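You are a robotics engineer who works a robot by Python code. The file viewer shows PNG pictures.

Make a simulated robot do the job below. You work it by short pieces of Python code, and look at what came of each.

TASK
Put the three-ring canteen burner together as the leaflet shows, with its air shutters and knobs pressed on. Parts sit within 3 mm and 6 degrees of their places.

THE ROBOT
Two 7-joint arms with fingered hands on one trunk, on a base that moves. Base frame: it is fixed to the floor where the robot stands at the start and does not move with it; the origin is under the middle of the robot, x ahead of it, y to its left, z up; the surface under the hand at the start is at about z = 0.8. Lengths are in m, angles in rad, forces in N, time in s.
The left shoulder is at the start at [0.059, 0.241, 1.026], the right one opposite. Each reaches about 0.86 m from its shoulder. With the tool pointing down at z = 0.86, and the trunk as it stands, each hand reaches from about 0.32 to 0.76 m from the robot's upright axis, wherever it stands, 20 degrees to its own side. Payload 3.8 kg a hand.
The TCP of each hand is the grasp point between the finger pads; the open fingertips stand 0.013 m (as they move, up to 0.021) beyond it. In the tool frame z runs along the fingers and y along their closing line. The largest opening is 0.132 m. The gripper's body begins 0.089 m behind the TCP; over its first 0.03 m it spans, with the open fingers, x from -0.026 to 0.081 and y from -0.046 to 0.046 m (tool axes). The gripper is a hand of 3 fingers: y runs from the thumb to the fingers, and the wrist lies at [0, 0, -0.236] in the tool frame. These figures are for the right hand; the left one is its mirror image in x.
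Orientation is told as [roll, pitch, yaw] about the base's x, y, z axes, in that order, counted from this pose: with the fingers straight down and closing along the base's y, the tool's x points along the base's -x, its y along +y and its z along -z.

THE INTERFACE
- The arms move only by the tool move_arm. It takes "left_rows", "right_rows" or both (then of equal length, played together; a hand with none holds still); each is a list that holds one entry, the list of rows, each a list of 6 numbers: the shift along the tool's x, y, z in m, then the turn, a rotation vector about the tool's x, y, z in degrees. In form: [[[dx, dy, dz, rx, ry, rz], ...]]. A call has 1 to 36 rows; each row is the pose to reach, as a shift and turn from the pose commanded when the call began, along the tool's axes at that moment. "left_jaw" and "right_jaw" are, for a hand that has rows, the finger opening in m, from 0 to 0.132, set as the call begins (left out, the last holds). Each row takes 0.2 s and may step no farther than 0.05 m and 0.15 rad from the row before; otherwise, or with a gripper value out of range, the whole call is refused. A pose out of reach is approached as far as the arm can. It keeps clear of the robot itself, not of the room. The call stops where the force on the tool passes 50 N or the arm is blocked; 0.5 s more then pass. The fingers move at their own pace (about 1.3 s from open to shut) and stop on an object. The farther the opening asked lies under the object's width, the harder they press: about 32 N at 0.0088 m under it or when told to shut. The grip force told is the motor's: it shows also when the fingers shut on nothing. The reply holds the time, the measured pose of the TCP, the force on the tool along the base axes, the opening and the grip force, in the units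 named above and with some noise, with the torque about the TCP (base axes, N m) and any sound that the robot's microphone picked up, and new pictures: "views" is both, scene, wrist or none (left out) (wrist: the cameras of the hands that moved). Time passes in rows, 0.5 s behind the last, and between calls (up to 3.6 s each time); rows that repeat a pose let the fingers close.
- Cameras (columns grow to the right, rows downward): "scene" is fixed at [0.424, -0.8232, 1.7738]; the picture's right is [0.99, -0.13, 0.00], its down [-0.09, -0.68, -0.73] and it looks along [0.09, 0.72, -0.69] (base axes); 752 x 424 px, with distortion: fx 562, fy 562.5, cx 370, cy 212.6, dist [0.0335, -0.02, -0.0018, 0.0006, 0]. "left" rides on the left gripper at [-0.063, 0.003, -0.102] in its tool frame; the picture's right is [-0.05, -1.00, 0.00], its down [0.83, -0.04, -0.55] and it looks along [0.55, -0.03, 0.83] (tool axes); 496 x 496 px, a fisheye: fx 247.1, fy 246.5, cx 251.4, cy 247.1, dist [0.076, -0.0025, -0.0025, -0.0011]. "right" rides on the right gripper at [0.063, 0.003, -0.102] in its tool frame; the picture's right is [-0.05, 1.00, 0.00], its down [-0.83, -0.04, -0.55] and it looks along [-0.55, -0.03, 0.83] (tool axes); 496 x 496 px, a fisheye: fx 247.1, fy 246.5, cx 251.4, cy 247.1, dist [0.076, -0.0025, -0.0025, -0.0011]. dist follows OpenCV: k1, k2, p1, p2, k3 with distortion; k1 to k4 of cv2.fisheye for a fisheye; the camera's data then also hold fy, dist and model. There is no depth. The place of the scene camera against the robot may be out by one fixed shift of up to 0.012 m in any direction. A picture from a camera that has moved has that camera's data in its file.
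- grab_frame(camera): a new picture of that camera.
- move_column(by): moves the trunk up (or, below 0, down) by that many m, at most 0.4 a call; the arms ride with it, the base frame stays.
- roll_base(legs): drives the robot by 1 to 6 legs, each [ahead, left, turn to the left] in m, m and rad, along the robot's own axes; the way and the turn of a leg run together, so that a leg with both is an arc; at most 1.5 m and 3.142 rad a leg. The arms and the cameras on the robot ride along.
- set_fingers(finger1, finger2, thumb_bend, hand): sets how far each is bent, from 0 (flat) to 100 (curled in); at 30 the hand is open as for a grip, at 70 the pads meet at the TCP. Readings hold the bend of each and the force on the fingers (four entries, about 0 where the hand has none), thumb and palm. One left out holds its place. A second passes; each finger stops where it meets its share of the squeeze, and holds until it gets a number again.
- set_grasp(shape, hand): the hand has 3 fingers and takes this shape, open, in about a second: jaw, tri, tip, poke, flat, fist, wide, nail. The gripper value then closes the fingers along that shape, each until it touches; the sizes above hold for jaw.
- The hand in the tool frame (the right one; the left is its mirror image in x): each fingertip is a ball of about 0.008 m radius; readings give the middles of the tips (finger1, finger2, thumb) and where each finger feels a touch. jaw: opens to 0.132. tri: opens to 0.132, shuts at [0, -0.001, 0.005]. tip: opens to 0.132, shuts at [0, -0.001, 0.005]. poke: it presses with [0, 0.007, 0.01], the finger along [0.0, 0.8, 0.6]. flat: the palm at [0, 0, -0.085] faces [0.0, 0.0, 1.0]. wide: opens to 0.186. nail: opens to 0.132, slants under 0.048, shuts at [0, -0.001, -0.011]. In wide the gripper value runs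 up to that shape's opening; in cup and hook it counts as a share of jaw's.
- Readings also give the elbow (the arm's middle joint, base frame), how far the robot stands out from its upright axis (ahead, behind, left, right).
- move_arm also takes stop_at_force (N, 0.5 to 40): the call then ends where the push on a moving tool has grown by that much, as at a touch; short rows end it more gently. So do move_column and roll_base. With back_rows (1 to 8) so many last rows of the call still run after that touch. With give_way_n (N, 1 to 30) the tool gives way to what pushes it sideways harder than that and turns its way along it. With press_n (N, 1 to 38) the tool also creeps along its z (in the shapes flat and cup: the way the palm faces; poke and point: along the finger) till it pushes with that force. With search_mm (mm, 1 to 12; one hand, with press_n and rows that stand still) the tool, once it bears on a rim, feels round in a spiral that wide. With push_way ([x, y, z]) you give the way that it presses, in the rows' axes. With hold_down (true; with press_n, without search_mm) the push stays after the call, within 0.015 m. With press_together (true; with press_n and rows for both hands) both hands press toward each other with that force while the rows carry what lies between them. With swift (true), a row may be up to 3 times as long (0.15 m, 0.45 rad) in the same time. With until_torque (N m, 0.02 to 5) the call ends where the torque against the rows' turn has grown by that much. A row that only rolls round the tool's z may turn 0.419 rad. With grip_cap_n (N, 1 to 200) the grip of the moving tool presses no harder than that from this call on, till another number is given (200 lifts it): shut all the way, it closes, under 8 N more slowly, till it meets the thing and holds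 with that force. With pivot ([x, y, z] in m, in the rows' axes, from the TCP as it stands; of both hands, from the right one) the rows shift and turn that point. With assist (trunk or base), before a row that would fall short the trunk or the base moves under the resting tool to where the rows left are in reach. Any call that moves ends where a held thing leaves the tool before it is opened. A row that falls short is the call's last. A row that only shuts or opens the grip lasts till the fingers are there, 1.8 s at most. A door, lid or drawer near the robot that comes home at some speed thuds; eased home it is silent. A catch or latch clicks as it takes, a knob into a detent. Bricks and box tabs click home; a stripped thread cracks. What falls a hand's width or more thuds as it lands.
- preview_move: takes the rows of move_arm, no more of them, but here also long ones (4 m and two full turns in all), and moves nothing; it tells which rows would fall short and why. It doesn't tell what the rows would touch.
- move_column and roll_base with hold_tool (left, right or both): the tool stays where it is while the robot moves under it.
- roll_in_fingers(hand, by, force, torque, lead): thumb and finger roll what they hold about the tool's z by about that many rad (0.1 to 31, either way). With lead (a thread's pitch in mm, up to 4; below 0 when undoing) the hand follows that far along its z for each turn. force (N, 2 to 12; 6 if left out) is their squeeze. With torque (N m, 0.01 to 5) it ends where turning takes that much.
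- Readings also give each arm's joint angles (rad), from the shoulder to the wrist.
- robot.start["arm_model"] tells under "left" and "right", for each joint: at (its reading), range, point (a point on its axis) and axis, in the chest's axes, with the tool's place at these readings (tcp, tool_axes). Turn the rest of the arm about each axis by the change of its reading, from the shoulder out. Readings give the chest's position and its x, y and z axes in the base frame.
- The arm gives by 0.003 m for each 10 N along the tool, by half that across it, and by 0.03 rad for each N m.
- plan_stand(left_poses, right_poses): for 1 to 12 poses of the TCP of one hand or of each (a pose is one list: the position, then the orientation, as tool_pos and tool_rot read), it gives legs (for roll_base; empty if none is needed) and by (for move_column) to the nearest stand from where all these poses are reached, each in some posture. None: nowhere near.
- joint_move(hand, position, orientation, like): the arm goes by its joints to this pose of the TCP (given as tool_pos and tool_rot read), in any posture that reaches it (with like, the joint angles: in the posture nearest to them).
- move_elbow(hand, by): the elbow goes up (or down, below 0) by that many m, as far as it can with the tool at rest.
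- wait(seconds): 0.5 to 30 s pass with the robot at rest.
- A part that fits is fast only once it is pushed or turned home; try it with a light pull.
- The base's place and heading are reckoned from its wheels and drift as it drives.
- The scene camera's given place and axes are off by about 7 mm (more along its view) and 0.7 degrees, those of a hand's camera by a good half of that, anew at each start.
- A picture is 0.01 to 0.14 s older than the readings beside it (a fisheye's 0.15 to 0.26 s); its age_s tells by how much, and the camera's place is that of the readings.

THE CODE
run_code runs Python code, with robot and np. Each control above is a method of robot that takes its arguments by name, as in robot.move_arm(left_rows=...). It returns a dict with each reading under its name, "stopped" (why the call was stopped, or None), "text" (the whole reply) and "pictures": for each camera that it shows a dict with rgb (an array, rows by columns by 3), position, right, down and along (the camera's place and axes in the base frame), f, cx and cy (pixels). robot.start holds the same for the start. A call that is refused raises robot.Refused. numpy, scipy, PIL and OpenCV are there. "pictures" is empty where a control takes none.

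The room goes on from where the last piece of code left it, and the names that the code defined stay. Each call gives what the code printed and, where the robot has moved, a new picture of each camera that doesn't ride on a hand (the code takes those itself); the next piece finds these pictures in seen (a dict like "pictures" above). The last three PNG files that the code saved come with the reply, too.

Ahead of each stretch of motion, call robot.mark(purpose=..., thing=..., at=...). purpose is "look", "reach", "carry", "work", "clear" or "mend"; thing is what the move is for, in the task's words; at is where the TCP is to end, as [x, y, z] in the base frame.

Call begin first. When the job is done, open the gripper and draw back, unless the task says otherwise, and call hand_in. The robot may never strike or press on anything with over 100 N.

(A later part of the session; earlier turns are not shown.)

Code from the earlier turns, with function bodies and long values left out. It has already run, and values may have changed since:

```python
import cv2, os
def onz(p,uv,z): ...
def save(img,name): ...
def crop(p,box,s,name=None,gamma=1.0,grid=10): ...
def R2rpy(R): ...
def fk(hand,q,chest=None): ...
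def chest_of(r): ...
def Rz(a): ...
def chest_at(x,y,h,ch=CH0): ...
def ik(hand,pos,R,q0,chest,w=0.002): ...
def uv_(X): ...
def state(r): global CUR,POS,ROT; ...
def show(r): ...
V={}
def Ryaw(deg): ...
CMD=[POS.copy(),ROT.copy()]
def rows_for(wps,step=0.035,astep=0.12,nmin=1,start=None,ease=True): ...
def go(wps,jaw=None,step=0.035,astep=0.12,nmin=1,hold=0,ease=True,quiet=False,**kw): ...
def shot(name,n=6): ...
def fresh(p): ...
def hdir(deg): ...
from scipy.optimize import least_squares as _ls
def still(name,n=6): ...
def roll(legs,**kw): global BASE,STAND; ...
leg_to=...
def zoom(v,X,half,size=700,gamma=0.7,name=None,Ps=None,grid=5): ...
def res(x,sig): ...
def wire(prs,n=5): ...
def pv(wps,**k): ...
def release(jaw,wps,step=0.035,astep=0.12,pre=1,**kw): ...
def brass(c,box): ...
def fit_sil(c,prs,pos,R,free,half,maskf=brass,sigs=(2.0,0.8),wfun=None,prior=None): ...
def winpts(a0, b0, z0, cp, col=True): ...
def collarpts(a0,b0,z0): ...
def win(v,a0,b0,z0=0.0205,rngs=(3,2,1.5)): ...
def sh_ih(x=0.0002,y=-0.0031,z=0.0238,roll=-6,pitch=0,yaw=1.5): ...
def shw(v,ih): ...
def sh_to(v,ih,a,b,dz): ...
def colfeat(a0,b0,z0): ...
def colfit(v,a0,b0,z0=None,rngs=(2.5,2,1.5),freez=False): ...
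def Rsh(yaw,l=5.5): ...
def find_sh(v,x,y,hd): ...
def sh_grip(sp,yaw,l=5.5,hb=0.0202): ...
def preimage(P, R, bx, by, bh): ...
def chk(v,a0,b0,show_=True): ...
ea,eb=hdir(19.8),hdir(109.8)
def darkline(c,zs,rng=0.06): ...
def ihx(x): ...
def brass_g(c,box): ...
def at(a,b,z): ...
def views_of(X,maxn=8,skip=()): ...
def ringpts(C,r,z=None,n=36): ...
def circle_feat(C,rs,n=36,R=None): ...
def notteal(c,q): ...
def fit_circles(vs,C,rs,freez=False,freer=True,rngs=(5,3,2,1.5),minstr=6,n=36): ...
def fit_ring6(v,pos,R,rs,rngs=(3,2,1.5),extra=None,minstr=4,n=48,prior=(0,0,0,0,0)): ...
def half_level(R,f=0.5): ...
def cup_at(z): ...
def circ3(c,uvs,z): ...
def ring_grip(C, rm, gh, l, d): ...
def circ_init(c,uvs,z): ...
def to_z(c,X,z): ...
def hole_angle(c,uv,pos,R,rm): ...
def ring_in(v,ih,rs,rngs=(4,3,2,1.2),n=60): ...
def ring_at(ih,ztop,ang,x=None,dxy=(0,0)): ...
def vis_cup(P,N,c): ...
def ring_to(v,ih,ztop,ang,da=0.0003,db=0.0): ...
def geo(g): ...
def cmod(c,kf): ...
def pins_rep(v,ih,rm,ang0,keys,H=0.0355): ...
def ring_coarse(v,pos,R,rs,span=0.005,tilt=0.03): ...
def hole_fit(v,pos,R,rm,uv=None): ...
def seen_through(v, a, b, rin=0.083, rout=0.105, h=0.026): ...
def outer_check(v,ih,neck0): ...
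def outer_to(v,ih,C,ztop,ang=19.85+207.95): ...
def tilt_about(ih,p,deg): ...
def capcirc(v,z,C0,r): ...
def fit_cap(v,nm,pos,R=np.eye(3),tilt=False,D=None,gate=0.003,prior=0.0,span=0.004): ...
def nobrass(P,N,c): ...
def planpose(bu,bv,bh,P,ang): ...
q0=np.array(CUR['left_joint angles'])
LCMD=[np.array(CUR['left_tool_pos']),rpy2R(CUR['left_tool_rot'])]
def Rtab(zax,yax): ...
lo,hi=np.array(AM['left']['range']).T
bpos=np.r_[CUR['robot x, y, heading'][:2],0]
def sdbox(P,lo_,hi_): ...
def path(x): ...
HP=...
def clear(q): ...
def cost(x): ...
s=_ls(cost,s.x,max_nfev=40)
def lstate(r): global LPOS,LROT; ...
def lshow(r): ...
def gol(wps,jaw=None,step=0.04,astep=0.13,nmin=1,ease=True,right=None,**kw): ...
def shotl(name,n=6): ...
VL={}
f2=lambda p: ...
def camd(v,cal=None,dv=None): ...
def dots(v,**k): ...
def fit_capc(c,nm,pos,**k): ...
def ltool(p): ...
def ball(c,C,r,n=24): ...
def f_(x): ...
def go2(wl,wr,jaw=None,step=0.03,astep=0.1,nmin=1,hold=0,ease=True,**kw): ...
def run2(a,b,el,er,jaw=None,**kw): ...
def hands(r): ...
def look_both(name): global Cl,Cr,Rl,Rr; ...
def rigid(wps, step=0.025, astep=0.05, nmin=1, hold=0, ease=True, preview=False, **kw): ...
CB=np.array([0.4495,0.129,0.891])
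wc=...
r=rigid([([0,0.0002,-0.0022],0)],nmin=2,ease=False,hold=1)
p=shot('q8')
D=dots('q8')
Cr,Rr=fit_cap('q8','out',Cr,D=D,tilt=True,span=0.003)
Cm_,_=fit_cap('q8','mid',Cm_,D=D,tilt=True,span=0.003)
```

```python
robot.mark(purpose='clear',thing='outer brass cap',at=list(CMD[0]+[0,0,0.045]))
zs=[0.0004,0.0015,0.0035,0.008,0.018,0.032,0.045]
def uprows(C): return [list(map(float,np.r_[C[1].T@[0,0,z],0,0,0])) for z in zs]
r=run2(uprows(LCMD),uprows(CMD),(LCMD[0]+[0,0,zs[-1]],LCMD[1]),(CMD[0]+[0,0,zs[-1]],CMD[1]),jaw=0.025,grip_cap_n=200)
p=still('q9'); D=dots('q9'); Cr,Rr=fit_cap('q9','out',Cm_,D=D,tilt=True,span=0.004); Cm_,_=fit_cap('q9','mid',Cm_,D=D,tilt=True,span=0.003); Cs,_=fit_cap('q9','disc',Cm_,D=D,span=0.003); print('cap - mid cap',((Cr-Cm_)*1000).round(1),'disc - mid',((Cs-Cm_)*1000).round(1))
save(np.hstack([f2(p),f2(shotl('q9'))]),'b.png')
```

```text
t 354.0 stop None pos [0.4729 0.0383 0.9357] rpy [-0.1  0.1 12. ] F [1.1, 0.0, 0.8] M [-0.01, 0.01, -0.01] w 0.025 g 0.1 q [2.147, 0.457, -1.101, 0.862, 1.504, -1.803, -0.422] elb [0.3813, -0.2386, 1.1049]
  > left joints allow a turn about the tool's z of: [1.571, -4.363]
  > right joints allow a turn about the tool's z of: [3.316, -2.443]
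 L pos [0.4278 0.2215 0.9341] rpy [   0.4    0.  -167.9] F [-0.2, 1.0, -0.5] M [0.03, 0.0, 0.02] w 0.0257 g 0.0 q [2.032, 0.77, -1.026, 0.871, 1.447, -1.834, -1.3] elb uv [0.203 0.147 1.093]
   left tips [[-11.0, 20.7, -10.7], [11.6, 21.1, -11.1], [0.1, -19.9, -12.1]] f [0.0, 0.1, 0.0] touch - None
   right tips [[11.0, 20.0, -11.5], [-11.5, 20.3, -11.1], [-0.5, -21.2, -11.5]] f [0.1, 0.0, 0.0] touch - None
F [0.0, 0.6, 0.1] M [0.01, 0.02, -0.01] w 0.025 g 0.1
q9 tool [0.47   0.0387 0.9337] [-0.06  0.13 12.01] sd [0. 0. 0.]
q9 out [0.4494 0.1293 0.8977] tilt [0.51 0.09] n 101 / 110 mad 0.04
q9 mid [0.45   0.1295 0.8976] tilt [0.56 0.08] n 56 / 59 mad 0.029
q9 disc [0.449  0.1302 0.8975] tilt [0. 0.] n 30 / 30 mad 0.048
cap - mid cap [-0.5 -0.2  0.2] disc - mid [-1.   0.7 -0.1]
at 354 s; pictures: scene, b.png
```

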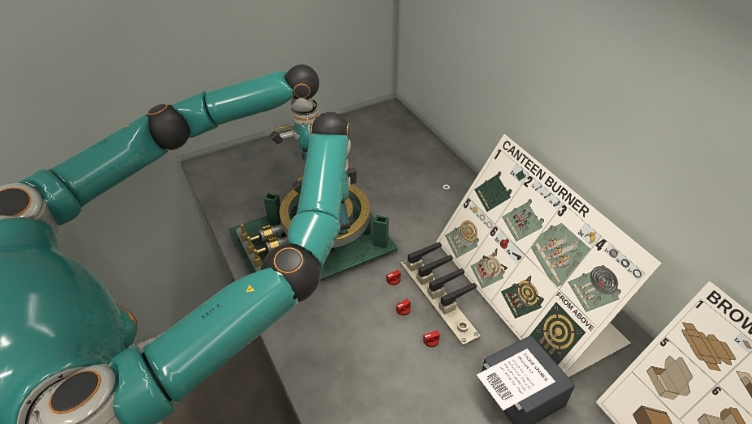

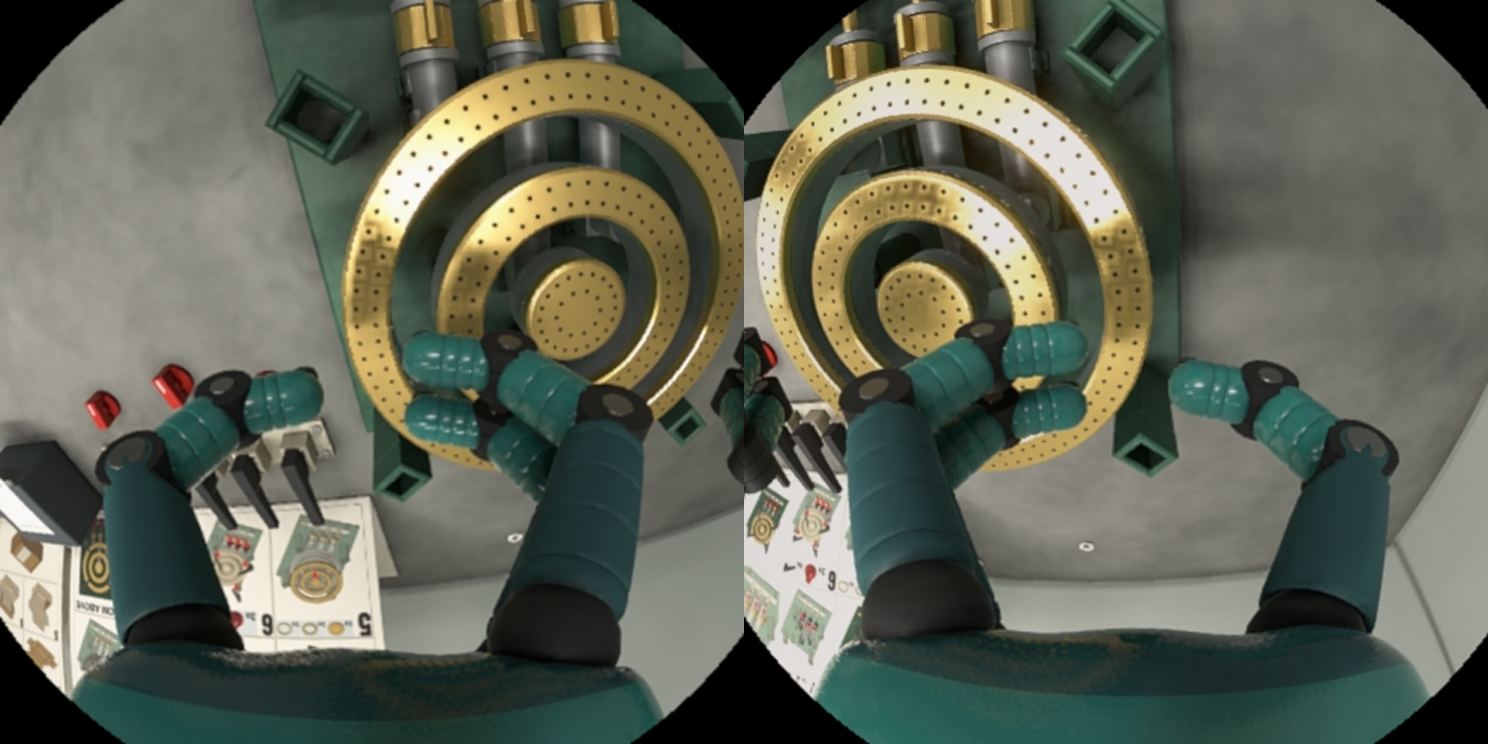

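```python
for nm,X in [('k1',(0.585,-0.025,0.81)),('k2',(0.595,-0.11,0.81)),('k3',(0.64,-0.20,0.81))]:
    print(nm,[(round(float(d),3),v) for d,v in views_of(np.array(X),10)])
crop(V['q7'],(35,335,100,430),12,'a.png',0.9,10)
crop(V['q7'],(165,335,255,430),12,'b.png',0.9,10)
```

```text
k1 [(0.184, 'i5'), (0.222, 'i6'), (0.243, 'm6'), (0.263, 'm5'), (0.264, 'o6'), (0.266, 'q7'), (0.267, 'q8'), (0.268, 'o2'), (0.268, 'o3'), (0.269, 'n3')]
k2 [(0.162, 'k2'), (0.164, 'k3'), (0.195, 'k1'), (0.21, 'i5'), (0.228, 'p6'), (0.229, 'o4'), (0.231, 'o1'), (0.235, 'p1'), (0.24, 'n4'), (0.24, 'n3')]
k3 [(0.169, 'k2'), (0.172, 'k3'), (0.201, 'k1'), (0.232, 'p5'), (0.233, 'p6'), (0.235, 'o4'), (0.238, 'o1'), (0.24, 'p1'), (0.271, 'n4'), (0.271, 'n3')]
at 354 s; pictures: a.png, b.png
```

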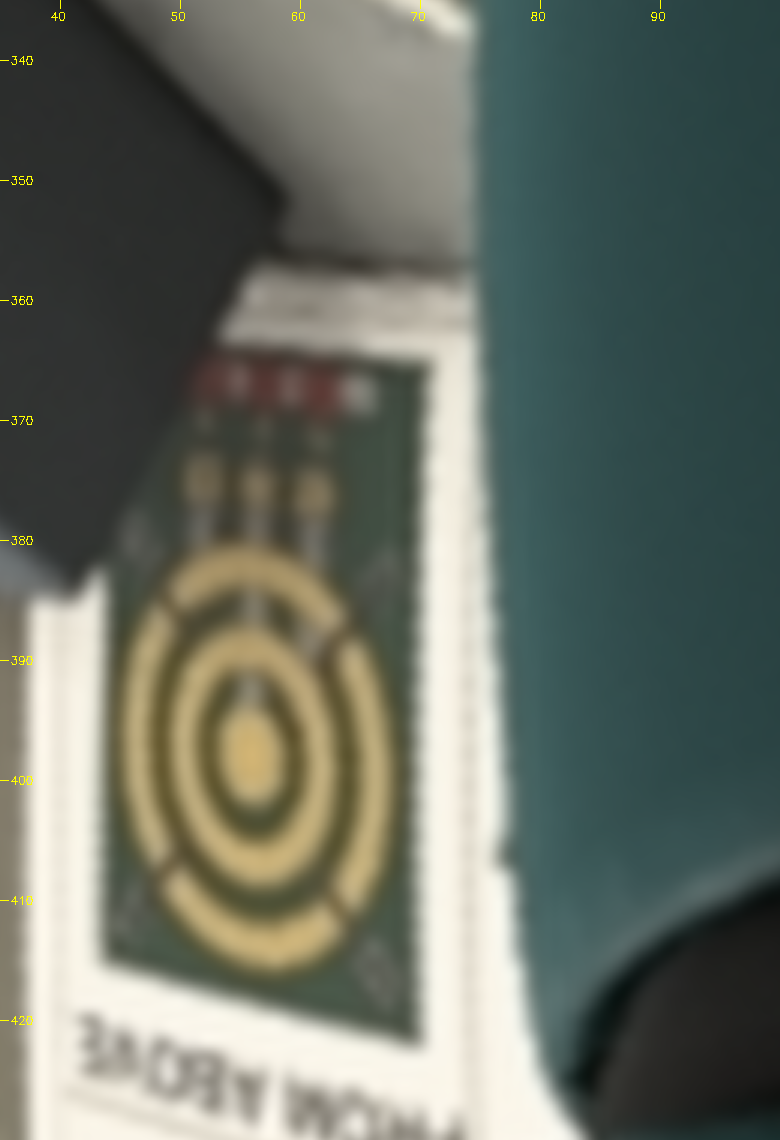

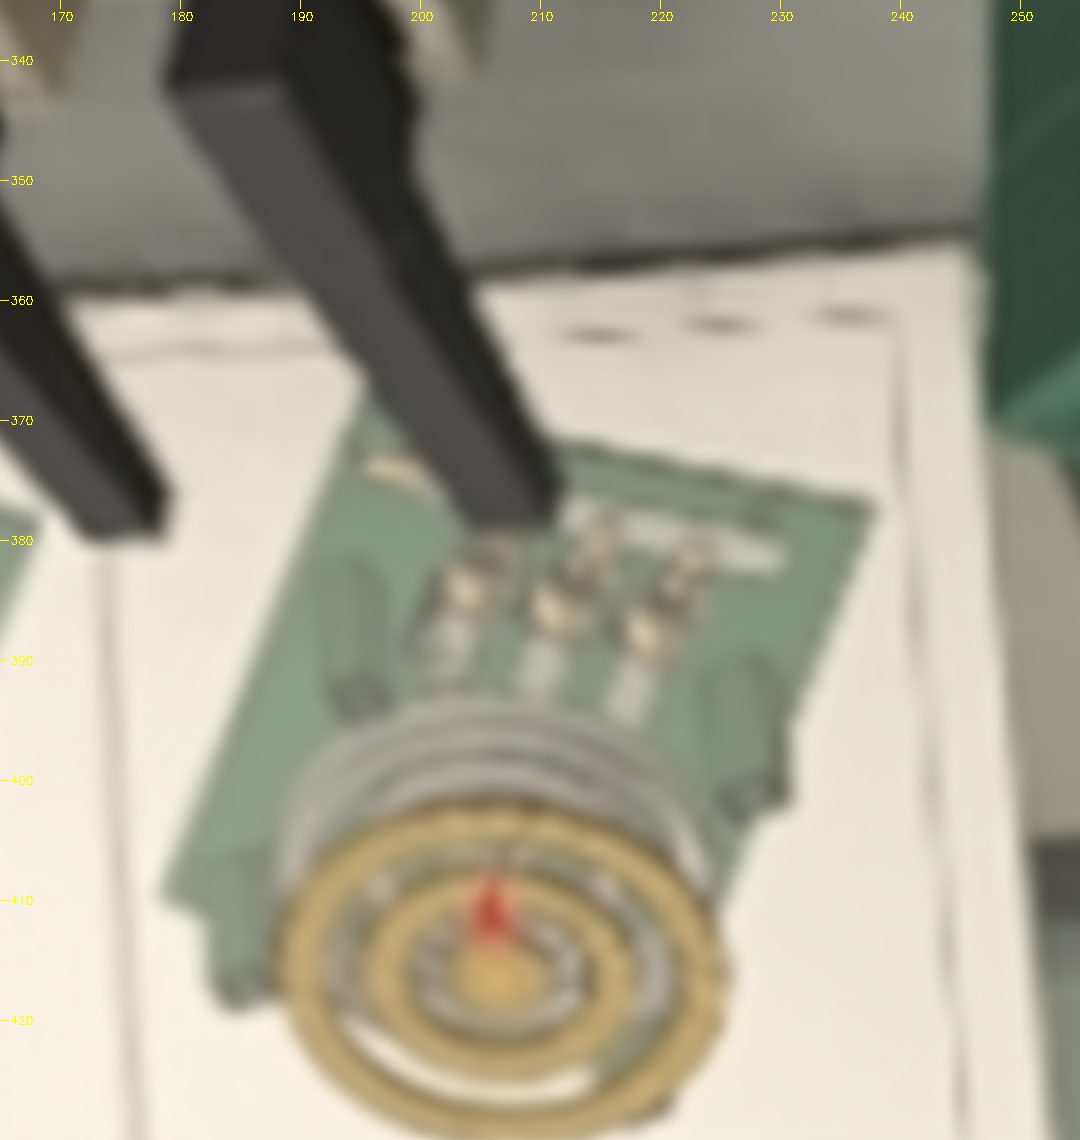

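```python
ims=[zoom(v,X,0.03,400,0.8) for v,X in [('k2',(0.595,-0.11,0.812)),('k2',(0.64,-0.20,0.812)),('i5',(0.585,-0.025,0.812)),('o7',(0.585,-0.025,0.812)),('o1',(0.6,-0.2,0.812)),('p6',(0.595,-0.11,0.812)),('n1',(0.595,-0.11,0.812)),('p7',(0.625,-0.2,0.812))]]
save(np.vstack([np.hstack(ims[:4]),np.hstack(ims[4:])]),'a.png')
SP=[CB-0.1856*ea+b*eb for b in (-0.0445,0,0.0445)]
ims=[zoom(v,SP[i],0.03,400,0.8) for v,i in [('o7',0),('o7',1),('o7',2),('h5',1),('i4',1),('h7',1),('g5',1),('h13',1)]]
save(np.vstack([np.hstack(ims[:4]),np.hstack(ims[4:])]),'b.png')
ims=[zoom(v,X,0.075,530,0.55) for v,X in [('k2',(0.69,-0.09,0.83)),('k1',(0.69,-0.09,0.83)),('q7',(0.66,-0.01,0.83)),('i5',(0.66,-0.01,0.83)),('o7',(0.66,-0.01,0.83)),('o1',(0.69,-0.09,0.83))]]
save(np.vstack([np.hstack(ims[:3]),np.hstack(ims[3:])]),'c.png')
```

```text
at 354 s; pictures: a.png, b.png, c.png
```

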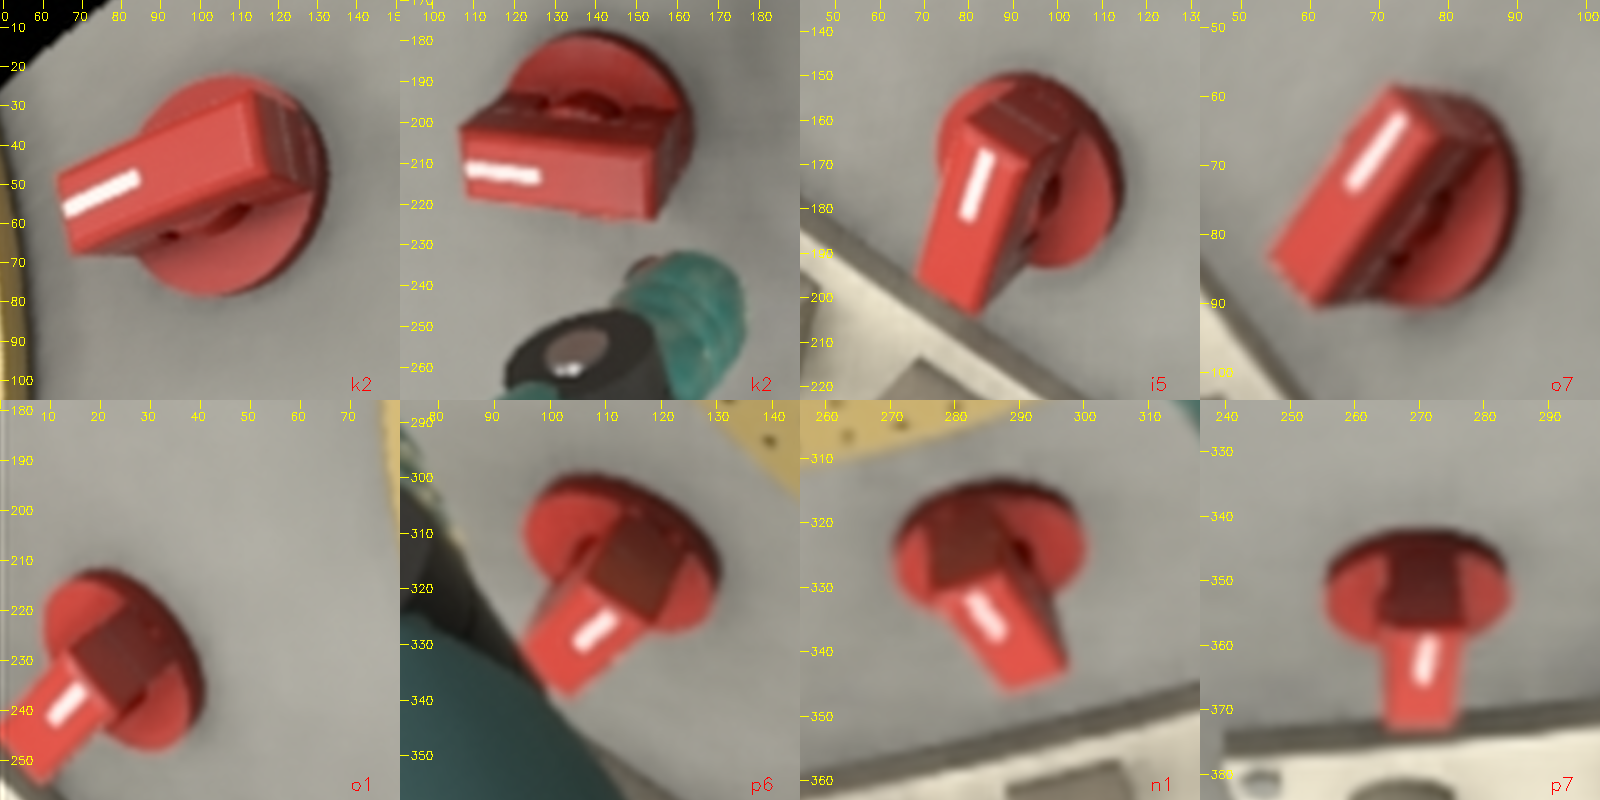

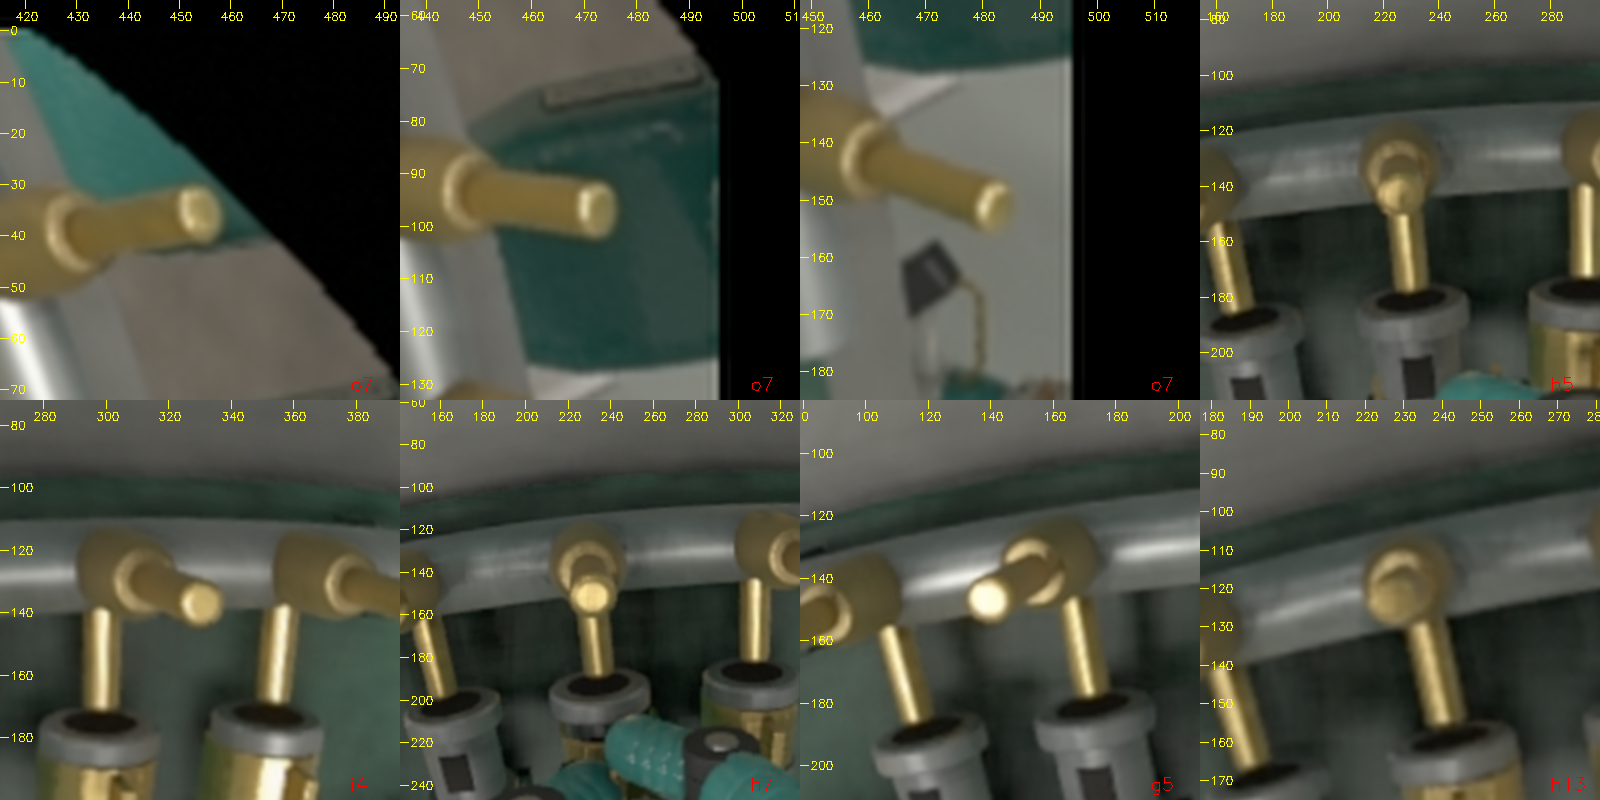

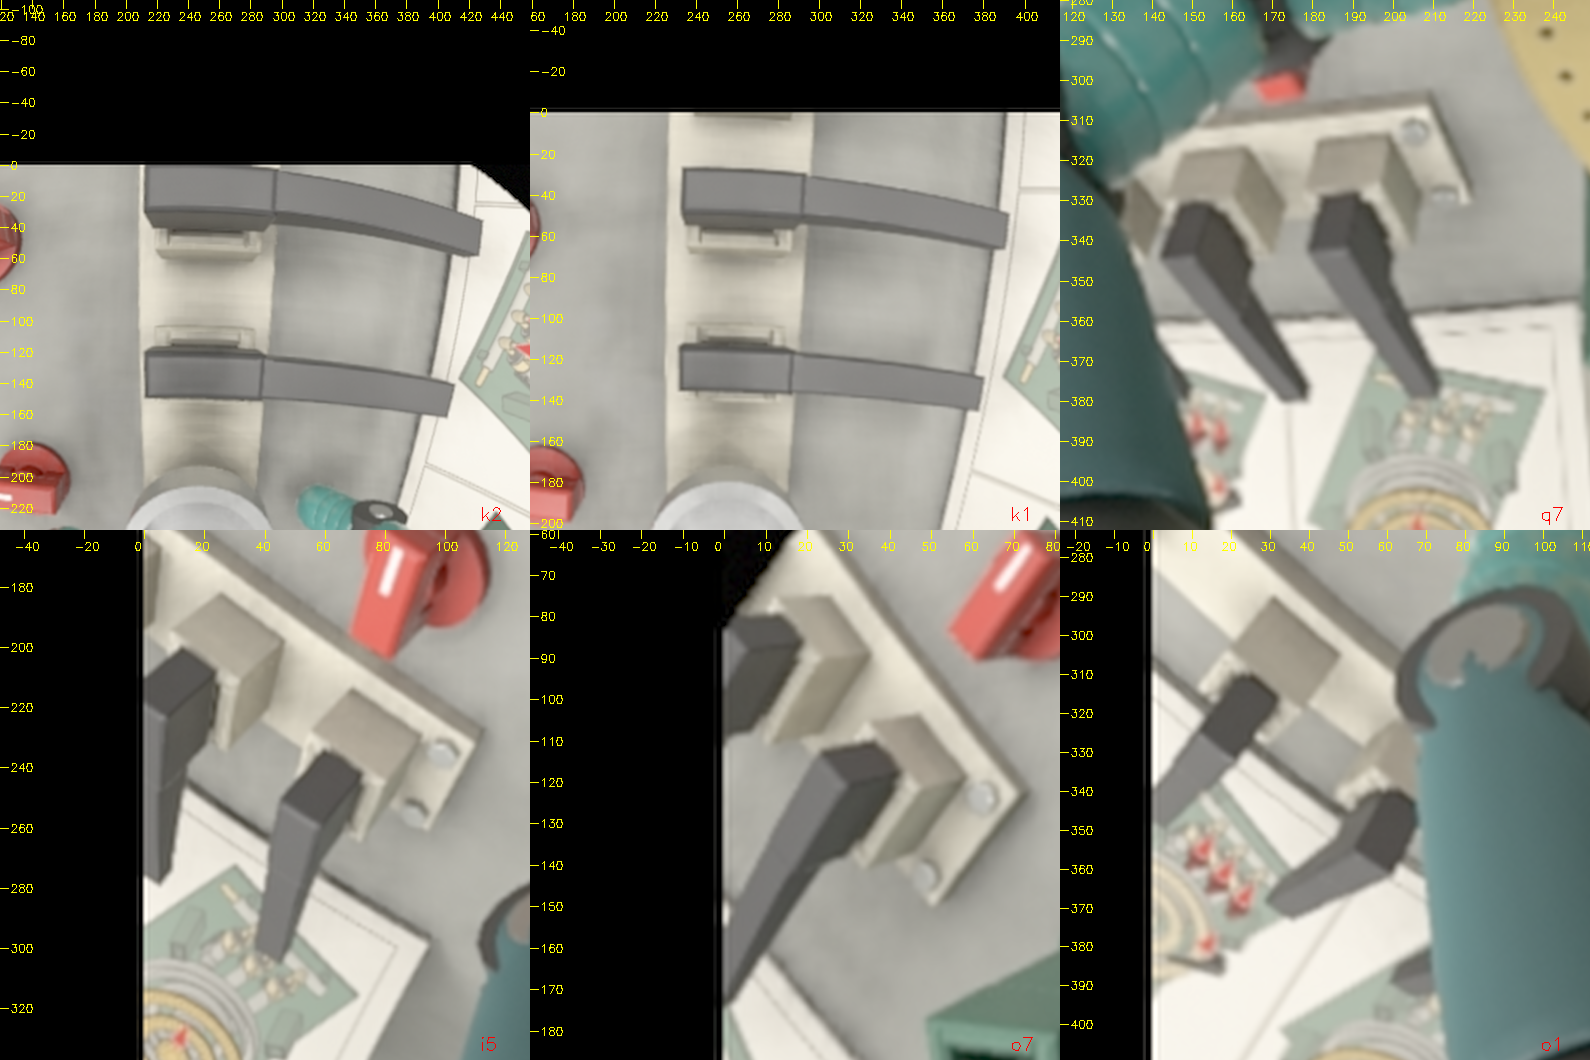

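```python
PYAW=19.85
POSTH={'NR':PYAW+225,'NL':PYAW+135,'FL':PYAW+45,'FR':PYAW-45}
need=[((0.585,-0.025,0.82),20),((0.635,-0.2,0.82),20),(SP[0]+[0,0,0.0],20),(SP[0]+[0,0,0.045],20),(SP[2]+[0,0,0.045],20),((0.625,-0.003,0.88),20),((0.67,-0.127,0.88),20)]
for k,h in POSTH.items(): need.append((CB+0.132*hdir(h)+[0,0,0.05],(h+180+180)%360-180))
for st in [(-0.0013,0.0238,18),(-0.018,-0.008,18),(-0.03,-0.02,22),(-0.04,0.0,20)]:
    chx=chest_at(st[0],st[1],np.radians(st[2])); o=[]
    for P,yw in need:
        q,e,er=ik('right',np.array(P),Ryaw(yw),np.array([1.9,1.0,-1.0,1.7,1.7,-1.7,-np.radians(yw-10)]),chx); o.append('%.0f|%.2f,%.2f,%.2f'%(e*1000,q[3],q[5],q[6]))
    print(st,uv_([st[0],st[1],0]).round(3)[:2],o)
print(robot.plan_stand(right_poses=[[*map(float,P),0,0,float(np.radians(y))] for P,y in need])['text'][:400])
ch=chest_of(CUR); q1=np.array(CUR['left_joint angles']); GR=np.array([0.47,0.0,0])
def clear(q):
    p_,R_,pts=fk('left',q,ch); H=HP@R_.T+p_
    arm=np.array([pts[3],(pts[3]+pts[5])/2,pts[5],pts[6],p_-R_[:,2]*0.16]); rad=np.array([0.065,0.05,0.05,0.05,0.045])
    P=np.vstack([H,arm]); r=np.r_[np.zeros(len(H)),rad]; U=uv_(P)
    tab=sdbox(U,[0.217,-2,0.70],[1,1,0.802])-r; bur=sdbox(U,[0.25,-0.15,0.7],[0.62,0.1,0.9])-r; wall=0.43-U[:,1]-r
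    Lc=(P-ch[0])@ch[1]; body=(np.linalg.norm((Lc-[0,0,-0.05])/[0.18,0.2,0.28],axis=1)-1)*0.18-r
    leg=np.where(P[:,2]<0.8,np.linalg.norm((P-bpos)[:,:2],axis=1)-0.17-r,1)
    return tab.min(),bur.min(),wall.min(),body.min(),leg.min()
def cost(x):
    Q=path(x); C=np.array([clear(q) for q in Q[1:-1]]); need=np.tile([0.055,0.04,0.07,0.04,0.04],(len(C),1))
    T=np.array([fk('left',q,ch)[0] for q in Q])
    return np.r_[np.diff(Q,axis=0).ravel()*0.6,np.diff(T,axis=0).ravel()*4,np.maximum(need-C,0).ravel()*30,np.maximum(Q-(hi-0.15),0).ravel()*5,np.maximum(lo+0.15-Q,0).ravel()*5]
s=_ls(cost,s.x,max_nfev=40); Q=path(s.x)[::-1]
for q in Q[::2]:
    p_,R_,pts=fk('left',q,ch); print(uv_(p_).round(2),q.round(2),'elb',uv_(pts[3]).round(2),np.round(clear(q),3))
WDN=[fk('left',q,ch)[:2] for q in Q[2::2]]
rows=rows_for(WDN,step=0.043,astep=0.135,start=LCMD); print(len(rows),robot.preview_move(left_rows=[rows])['text'].split('\n')[0])
```

```text
(-0.0013, 0.0238, 18) [0.007 0.023] ['0|1.74,-1.67,-0.67', '0|1.60,-1.56,-1.14', '0|2.51,-1.67,0.45', '0|2.44,-1.70,0.41', '0|2.25,-1.70,0.53', '0|1.48,-1.79,-0.78', '0|1.38,-1.77,-1.10', '0|2.23,-1.83,-0.78', '0|1.87,-1.80,1.02', '0|1.12,-1.85,1.93', '0|1.50,-1.90,-2.91']
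(-0.018, -0.008, 18) [-0.02  -0.001] ['0|1.61,-1.68,-0.69', '0|1.53,-1.61,-1.12', '0|2.39,-1.71,0.39', '0|2.33,-1.74,0.37', '0|2.12,-1.73,0.45', '0|1.33,-1.78,-0.82', '0|1.27,-1.77,-1.11', '0|2.12,-1.85,-0.80', '0|1.72,-1.82,0.94', '0|0.83,-1.83,1.78', '0|1.34,-1.89,-2.96']
(-0.03, -0.02, 22) [-0.035 -0.008] ['0|1.61,-1.67,-0.69', '0|1.53,-1.58,-1.11', '0|2.39,-1.71,0.40', '0|2.33,-1.74,0.38', '0|2.12,-1.75,0.46', '0|1.34,-1.78,-0.81', '0|1.27,-1.77,-1.10', '0|2.12,-1.85,-0.80', '0|1.72,-1.83,0.94', '0|0.84,-1.83,1.79', '0|1.35,-1.89,-2.96']
(-0.04, 0.0, 20) [-0.037  0.014] ['0|1.56,-1.67,-0.75', '0|1.44,-1.60,-1.19', '0|2.40,-1.72,0.33', '0|2.34,-1.76,0.31', '0|2.14,-1.75,0.41', '0|1.28,-1.78,-0.88', '0|1.18,-1.77,-1.18', '0|2.11,-1.86,-0.87', '0|1.75,-1.83,0.91', '0|0.84,-1.83,1.75', '2|1.32,-1.93,-3.00']
legs: [[0.225, 0.15, 0.0]]
by: -0.1
[0.48 0.06 0.93] [ 2.03  0.77 -1.03  0.87  1.45 -1.83 -1.3 ] elb [0.2  0.15 1.1 ] [0.132 0.034 0.216 0.195 1.   ]
[0.4  0.02 0.96] [ 1.91  0.96 -0.88  1.27  1.74 -1.84 -1.02] elb [0.17 0.21 1.08] [0.147 0.049 0.153 0.222 1.   ]
[0.31 0.01 0.98] [ 1.78  1.11 -0.74  1.62  1.98 -1.85 -0.78] elb [0.14 0.26 1.07] [0.157 0.059 0.107 0.231 1.   ]
[0.22 0.   0.96] [ 1.61  1.19 -0.6   1.91  2.11 -1.86 -0.59] elb [0.11 0.29 1.04] [0.138 0.04  0.08  0.165 1.   ]
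[0.16 0.   0.92] [ 1.39  1.16 -0.47  2.1   2.1  -1.86 -0.47] elb [0.09 0.29 1.  ] [0.096 0.046 0.07  0.134 1.   ]
[ 0.13 -0.01  0.86] [ 1.13  1.08 -0.35  2.2   1.98 -1.84 -0.41] elb [0.06 0.29 0.94] [0.068 0.062 0.07  0.129 1.   ]
[ 0.11 -0.02  0.8 ] [ 0.83  1.   -0.24  2.27  1.8  -1.77 -0.36] elb [-0.    0.29  0.88] [0.069 0.04  0.072 0.135 0.164]
[ 0.09 -0.01  0.74] [ 0.53  0.95 -0.15  2.32  1.6  -1.65 -0.3 ] elb [-0.08  0.29  0.85] [0.055 0.058 0.072 0.135 0.127]
[0.07 0.01 0.68] [ 0.22  0.91 -0.09  2.36  1.37 -1.47 -0.22] elb [-0.17  0.29  0.84] [0.072 0.105 0.078 0.141 0.123]
[0.05 0.03 0.63] [-0.06  0.83 -0.07  2.37  1.09 -1.26 -0.15] elb [-0.25  0.26  0.85] [0.1   0.133 0.102 0.153 0.103]
[0.02 0.05 0.58] [-0.3   0.65 -0.08  2.34  0.76 -1.01 -0.09] elb [-0.33  0.21  0.86] [0.148 0.179 0.156 0.142 0.083]
[-0.01  0.07  0.55] [-0.51  0.42 -0.12  2.3   0.38 -0.75 -0.03] elb [-0.39  0.13  0.88] [0.203 0.234 0.238 0.1   0.056]
[-0.05  0.07  0.54] [-0.7   0.15 -0.17  2.25 -0.01 -0.48  0.02] elb [-0.43  0.03  0.91] [0.249 0.281 0.325 0.05  0.02 ]
28 every row is in reach
at 354 s; pictures: scene
```

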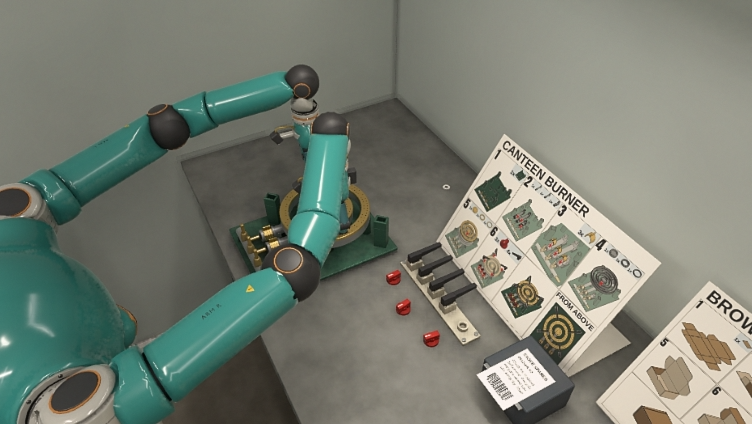

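```python
BT=(-0.012,-0.012,21.0); b0=np.array(CUR['robot x, y, heading'])
Qb=Rz(b0[2]-np.radians(BT[2])); K1=np.array([0.585,-0.025,0.925])
pre=(Qb@(K1-[BT[0],BT[1],0])+[b0[0],b0[1],0],Qb@Ryaw(20)); print(pre[0])
robot.mark(purpose='clear',thing='outer brass cap',at=list(WDN[-1][0]))
r=gol(WDN,step=0.043,astep=0.135,right=[pre]); print(r['stands out'])
if r['stopped'] is None and r['stands out'][2]<0.36:
    robot.mark(purpose='reach',thing='first knob',at=[0.585,-0.025,0.82])
    r=roll([leg_to(*BT)])
    r=robot.set_grasp(shape='tip',hand='right'); show(r)
    p=shot('r1'); save(cv2.resize(p['rgb'],None,fx=2,fy=2,interpolation=cv2.INTER_CUBIC).clip(0,255).astype(np.uint8),'a.png')
```

```text
[ 0.51752159 -0.19802447  0.925     ]
t 360.4 stop None pos [ 0.517  -0.2011  0.9264] rpy [ 0.1 -0.3 26.5] F [-0.1, 1.4, -0.7] M [0.0, 0.01, -0.03] w 0.025 g 0.0 q [1.881, 1.201, -1.026, 1.632, 1.667, -1.784, -0.665] elb [0.4307, -0.4791, 1.0946]
  > left joints allow a turn about the tool's z of: [5.411, -2.967]
  > right joints allow a turn about the tool's z of: [3.665, -2.269]
 L pos [-0.0753  0.0491  0.5434] rpy [ 33.1   2.6 -65.3] F [-0.1, 0.5, 0.5] M [-0.03, 0.03, -0.03] w 0.0254 g 0.1 q [-0.518, 0.698, -0.527, 2.258, -0.67, -0.712, 1.093] elb uv [-0.378  0.196  0.914]
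  L err mm [-1.1  2.5  1.3]
[0.601, 0.28, 0.505, 0.508]
at 360 s; pictures: scene
```

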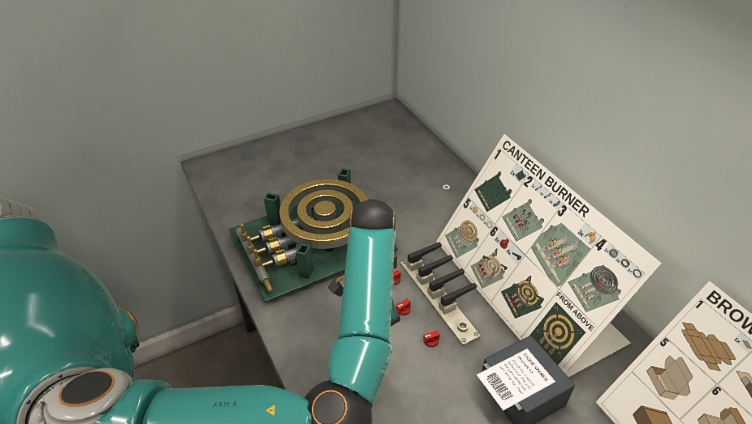

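```python
qa=np.array(CUR['left_joint angles']); ch=chest_of(CUR)
print([ (uv_(fk('left',qa+(q0-qa)*t,ch)[0]).round(2).tolist(),np.round(clear(qa+(q0-qa)*t),2).tolist()) for t in (0.25,0.5,0.75)])
pp,RR,_=fk('left',q0,ch)
r=robot.joint_move(hand='left',position=list(map(float,pp)),orientation=list(map(float,R2rpy(RR))),like=list(map(float,q0))); show(r); lshow(r); print(r['stands out'])
if r['stopped'] is None and r['stands out'][2]<0.36:
    robot.mark(purpose='reach',thing='first knob',at=[0.585,-0.025,0.82])
    r=roll([leg_to(*BT)])
    r=robot.set_grasp(shape='tip',hand='right'); show(r)
    p=shot('r1'); save(cv2.resize(p['rgb'],None,fx=2,fy=2,interpolation=cv2.INTER_CUBIC).clip(0,255).astype(np.uint8),'a.png')
```

```text
[([-0.06, 0.06, 0.54], [0.25, 0.28, 0.21, 0.08, 0.02]), ([-0.05, 0.06, 0.54], [0.25, 0.28, 0.25, 0.08, 0.01]), ([-0.05, 0.06, 0.54], [0.25, 0.28, 0.29, 0.06, 0.01])]
t 362.3 stop None pos [ 0.5177 -0.2002  0.9258] rpy [ 0.  -0.2 26.9] F [-0.9, 0.1, -0.4] M [-0.01, 0.01, 0.03] w 0.025 g 0.1 q [1.902, 1.208, -1.059, 1.632, 1.681, -1.768, -0.675] elb [0.4292, -0.4809, 1.0993]
 L pos [-0.0746  0.046   0.5417] rpy [ 32.8   2.3 -65.3] F [1.2, 0.1, 0.5] M [-0.01, -0.04, 0.01] w 0.0254 g 0.1 q [-0.7, 0.148, -0.171, 2.251, -0.002, -0.49, 0.017] elb uv [-0.426  0.027  0.909]
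[0.601, 0.301, 0.317, 0.507]
t 364.8 stop None pos [ 0.5837 -0.0337  0.9262] rpy [-0.1 -0.2 20.1] F [0.0, 0.4, 0.3] M [-0.01, 0.01, 0.0] w 0.025 g 0.0 q [1.904, 1.208, -1.059, 1.632, 1.681, -1.77, -0.675] elb [0.4638, -0.2973, 1.0956]
base [-0.0105 -0.0116  0.37  ] 21.2 [-0.014 -0.007  0.   ] [0.0294, 0.0023, 1.0578]
cmd-meas [ 2.8 11.2 -1.2]
t 365.6 stop None pos [ 0.5845 -0.0322  0.9254] rpy [-0.1 -0.2 20.1] F [-0.2, 0.0, -0.3] M [0.01, -0.01, 0.0] w 0.1294 g 0.1 q [1.902, 1.208, -1.059, 1.632, 1.681, -1.77, -0.675] elb [0.4639, -0.2983, 1.0995]
r1 tool [ 0.5829 -0.0326  0.9249] [-2.000e-02 -1.400e-01  2.013e+01] sd [0. 0. 0.]
at 366 s; pictures: scene, a.png
```

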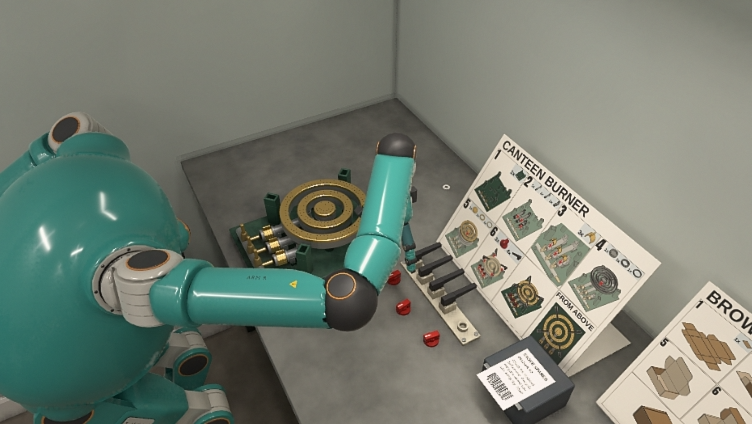

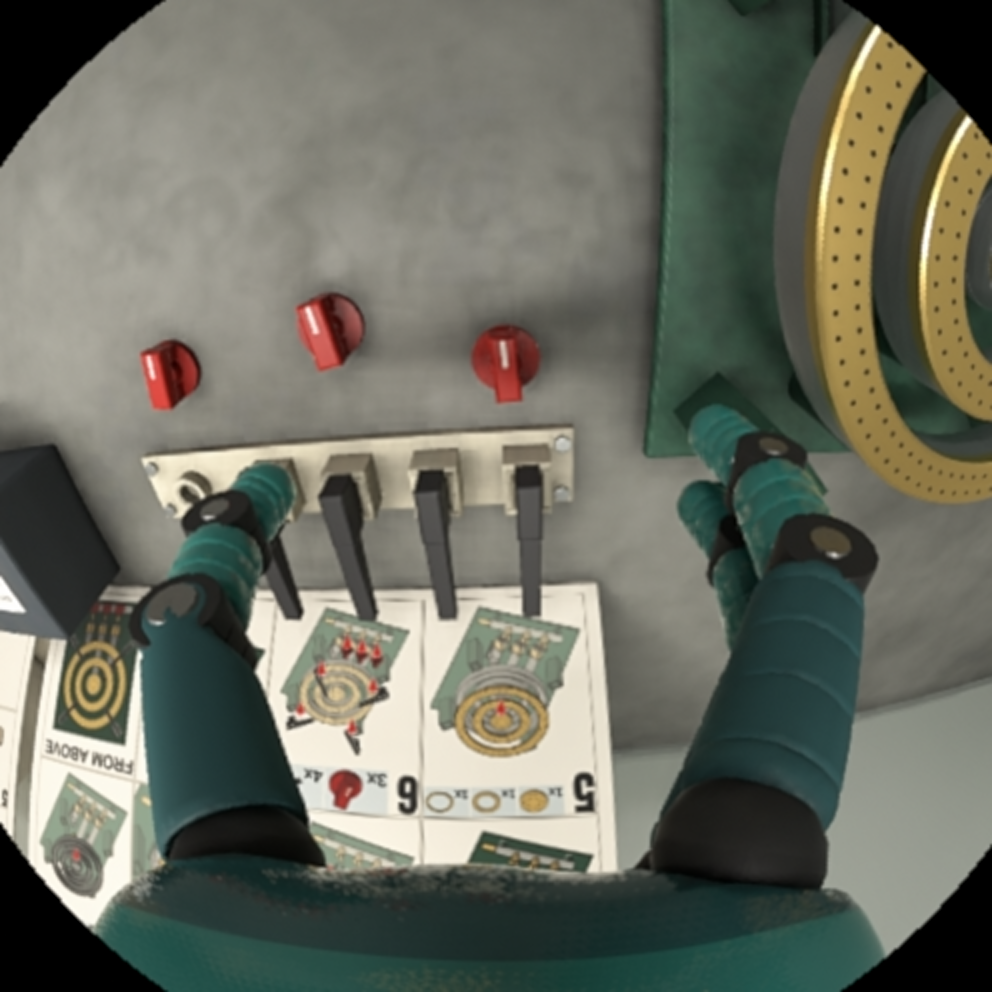

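```python
p=shot('r1'); fresh(p); c=camd('r1')
Cn,_=fit_cap('r1','out',CB+[0,0,0.0072],D=dots('r1'),span=0.01)
KN=[onz(c,np.array([u],float),0.8045) for u in [(253,178.5),(165.5,162),(87,185)]]; print(np.round(KN,4))
a=crop(p,(135,295,215,410),8,None,1.0,10)[::-1,::-1]; b=crop(p,(20,295,100,410),8,None,0.9,10)[::-1,::-1]
save(np.hstack([a,b]),'a.png')
zoom('r1',KN[0]+[0,0,0.005],0.03,700,0.8,'b.png');
```

```text
r1 tool [ 0.5829 -0.0326  0.9249] [-2.000e-02 -1.400e-01  2.013e+01] sd [0. 0. 0.]
r1 out [0.4501 0.1295 0.8971] tilt [0. 0.] n 54 / 54 mad 0.049
[[ 0.5838 -0.0266  0.8045]
 [ 0.5898 -0.1102  0.8045]
 [ 0.6329 -0.1942  0.8045]]
at 366 s; pictures: a.png, b.png
```

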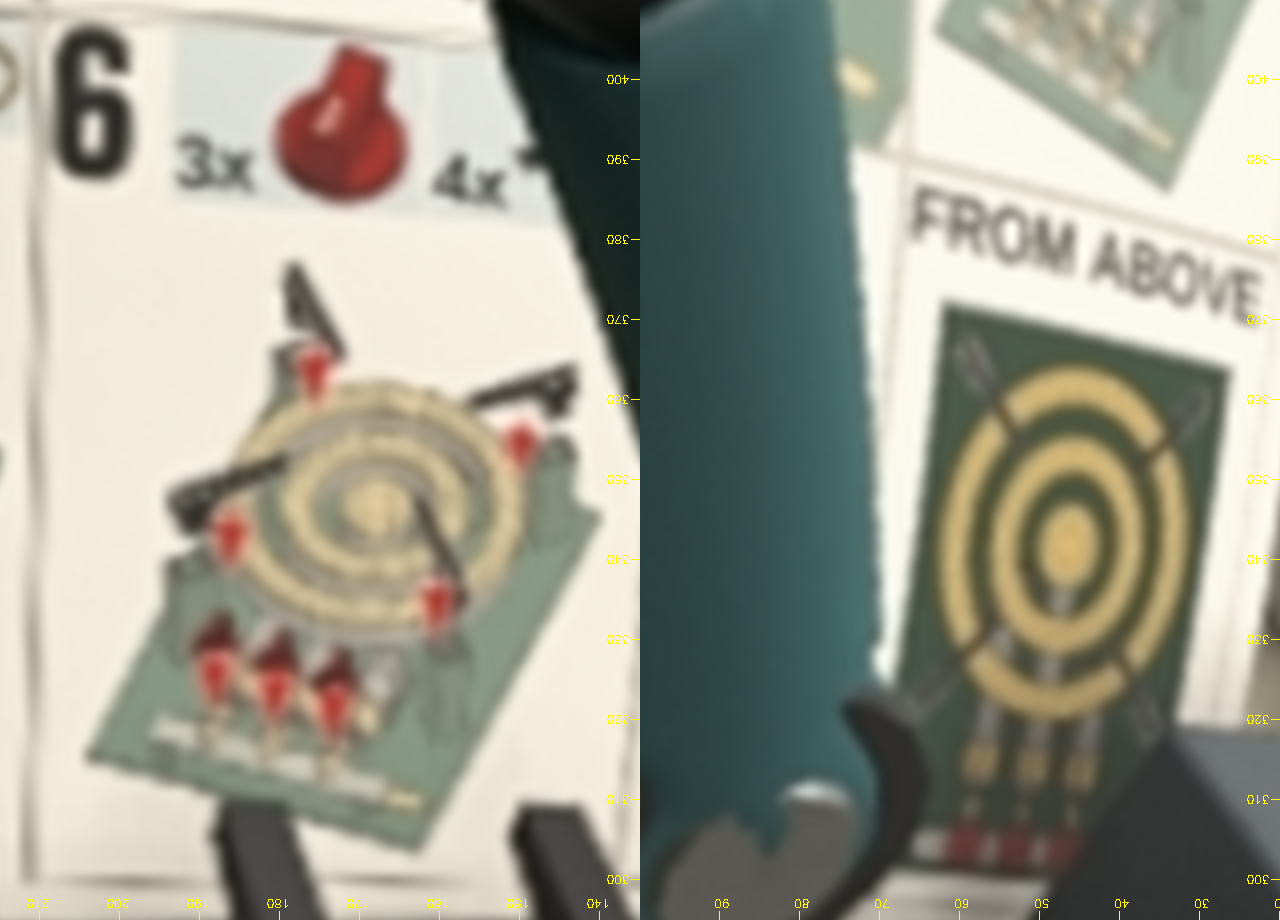

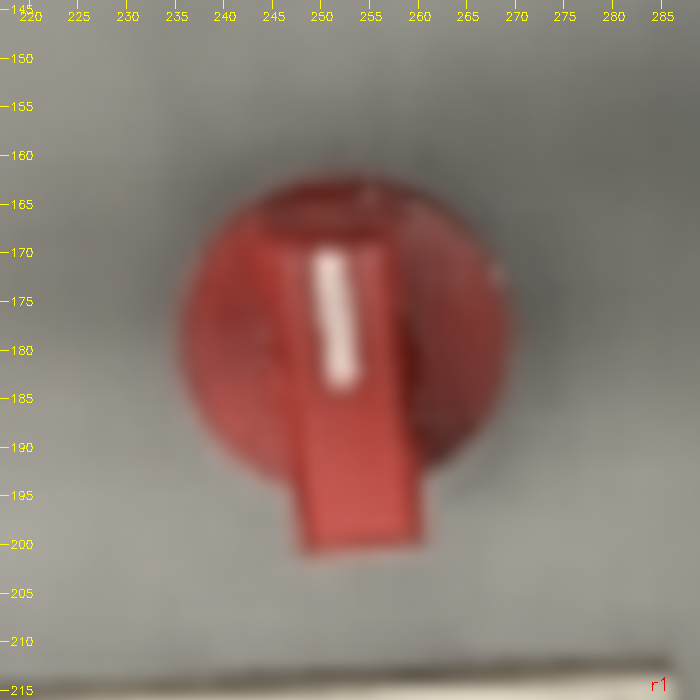

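```python
CB=Cn-[0,0,0.0072]
w=[(np.array([KN[0][0],KN[0][1],0.852])-0.001*ea,Ryaw(20))]
go(w,jaw=0.026,step=0.02,nmin=5)
p=still('r2')
zoom('r2',KN[0]+[0,0,0.008],0.03,900,0.8,'b.png'); print(p['tips'])
```

```text
t 367.1 stop None pos [ 0.5826 -0.0264  0.8511] rpy [-0.1 -0.2 20.1] F [-0.4, -0.1, -0.4] M [-0.01, 0.01, 0.01] w 0.0521 g 0.0 q [1.773, 1.18, -1.089, 1.672, 1.587, -1.644, -0.656] elb [0.4657, -0.3009, 1.0649]
  > right joints allow a turn about the tool's z of: [3.665, -2.269]
  err mm [-0.3  0.5 -0.9] deg [ 0.02 -0.23  0.11]
F [-0.3, 0.6, -0.4] M [0.01, -0.01, 0.03] w 0.028 g 0.1
r2 tool [ 0.5822 -0.0265  0.8532] [-1.000e-02 -1.700e-01  1.998e+01] sd [0. 0. 0.]
[[ 0.0114  0.0174  0.0046]
 [-0.0118  0.0169  0.0036]
 [ 0.0007 -0.0223  0.003 ]]
at 368 s; pictures: scene, b.png
```

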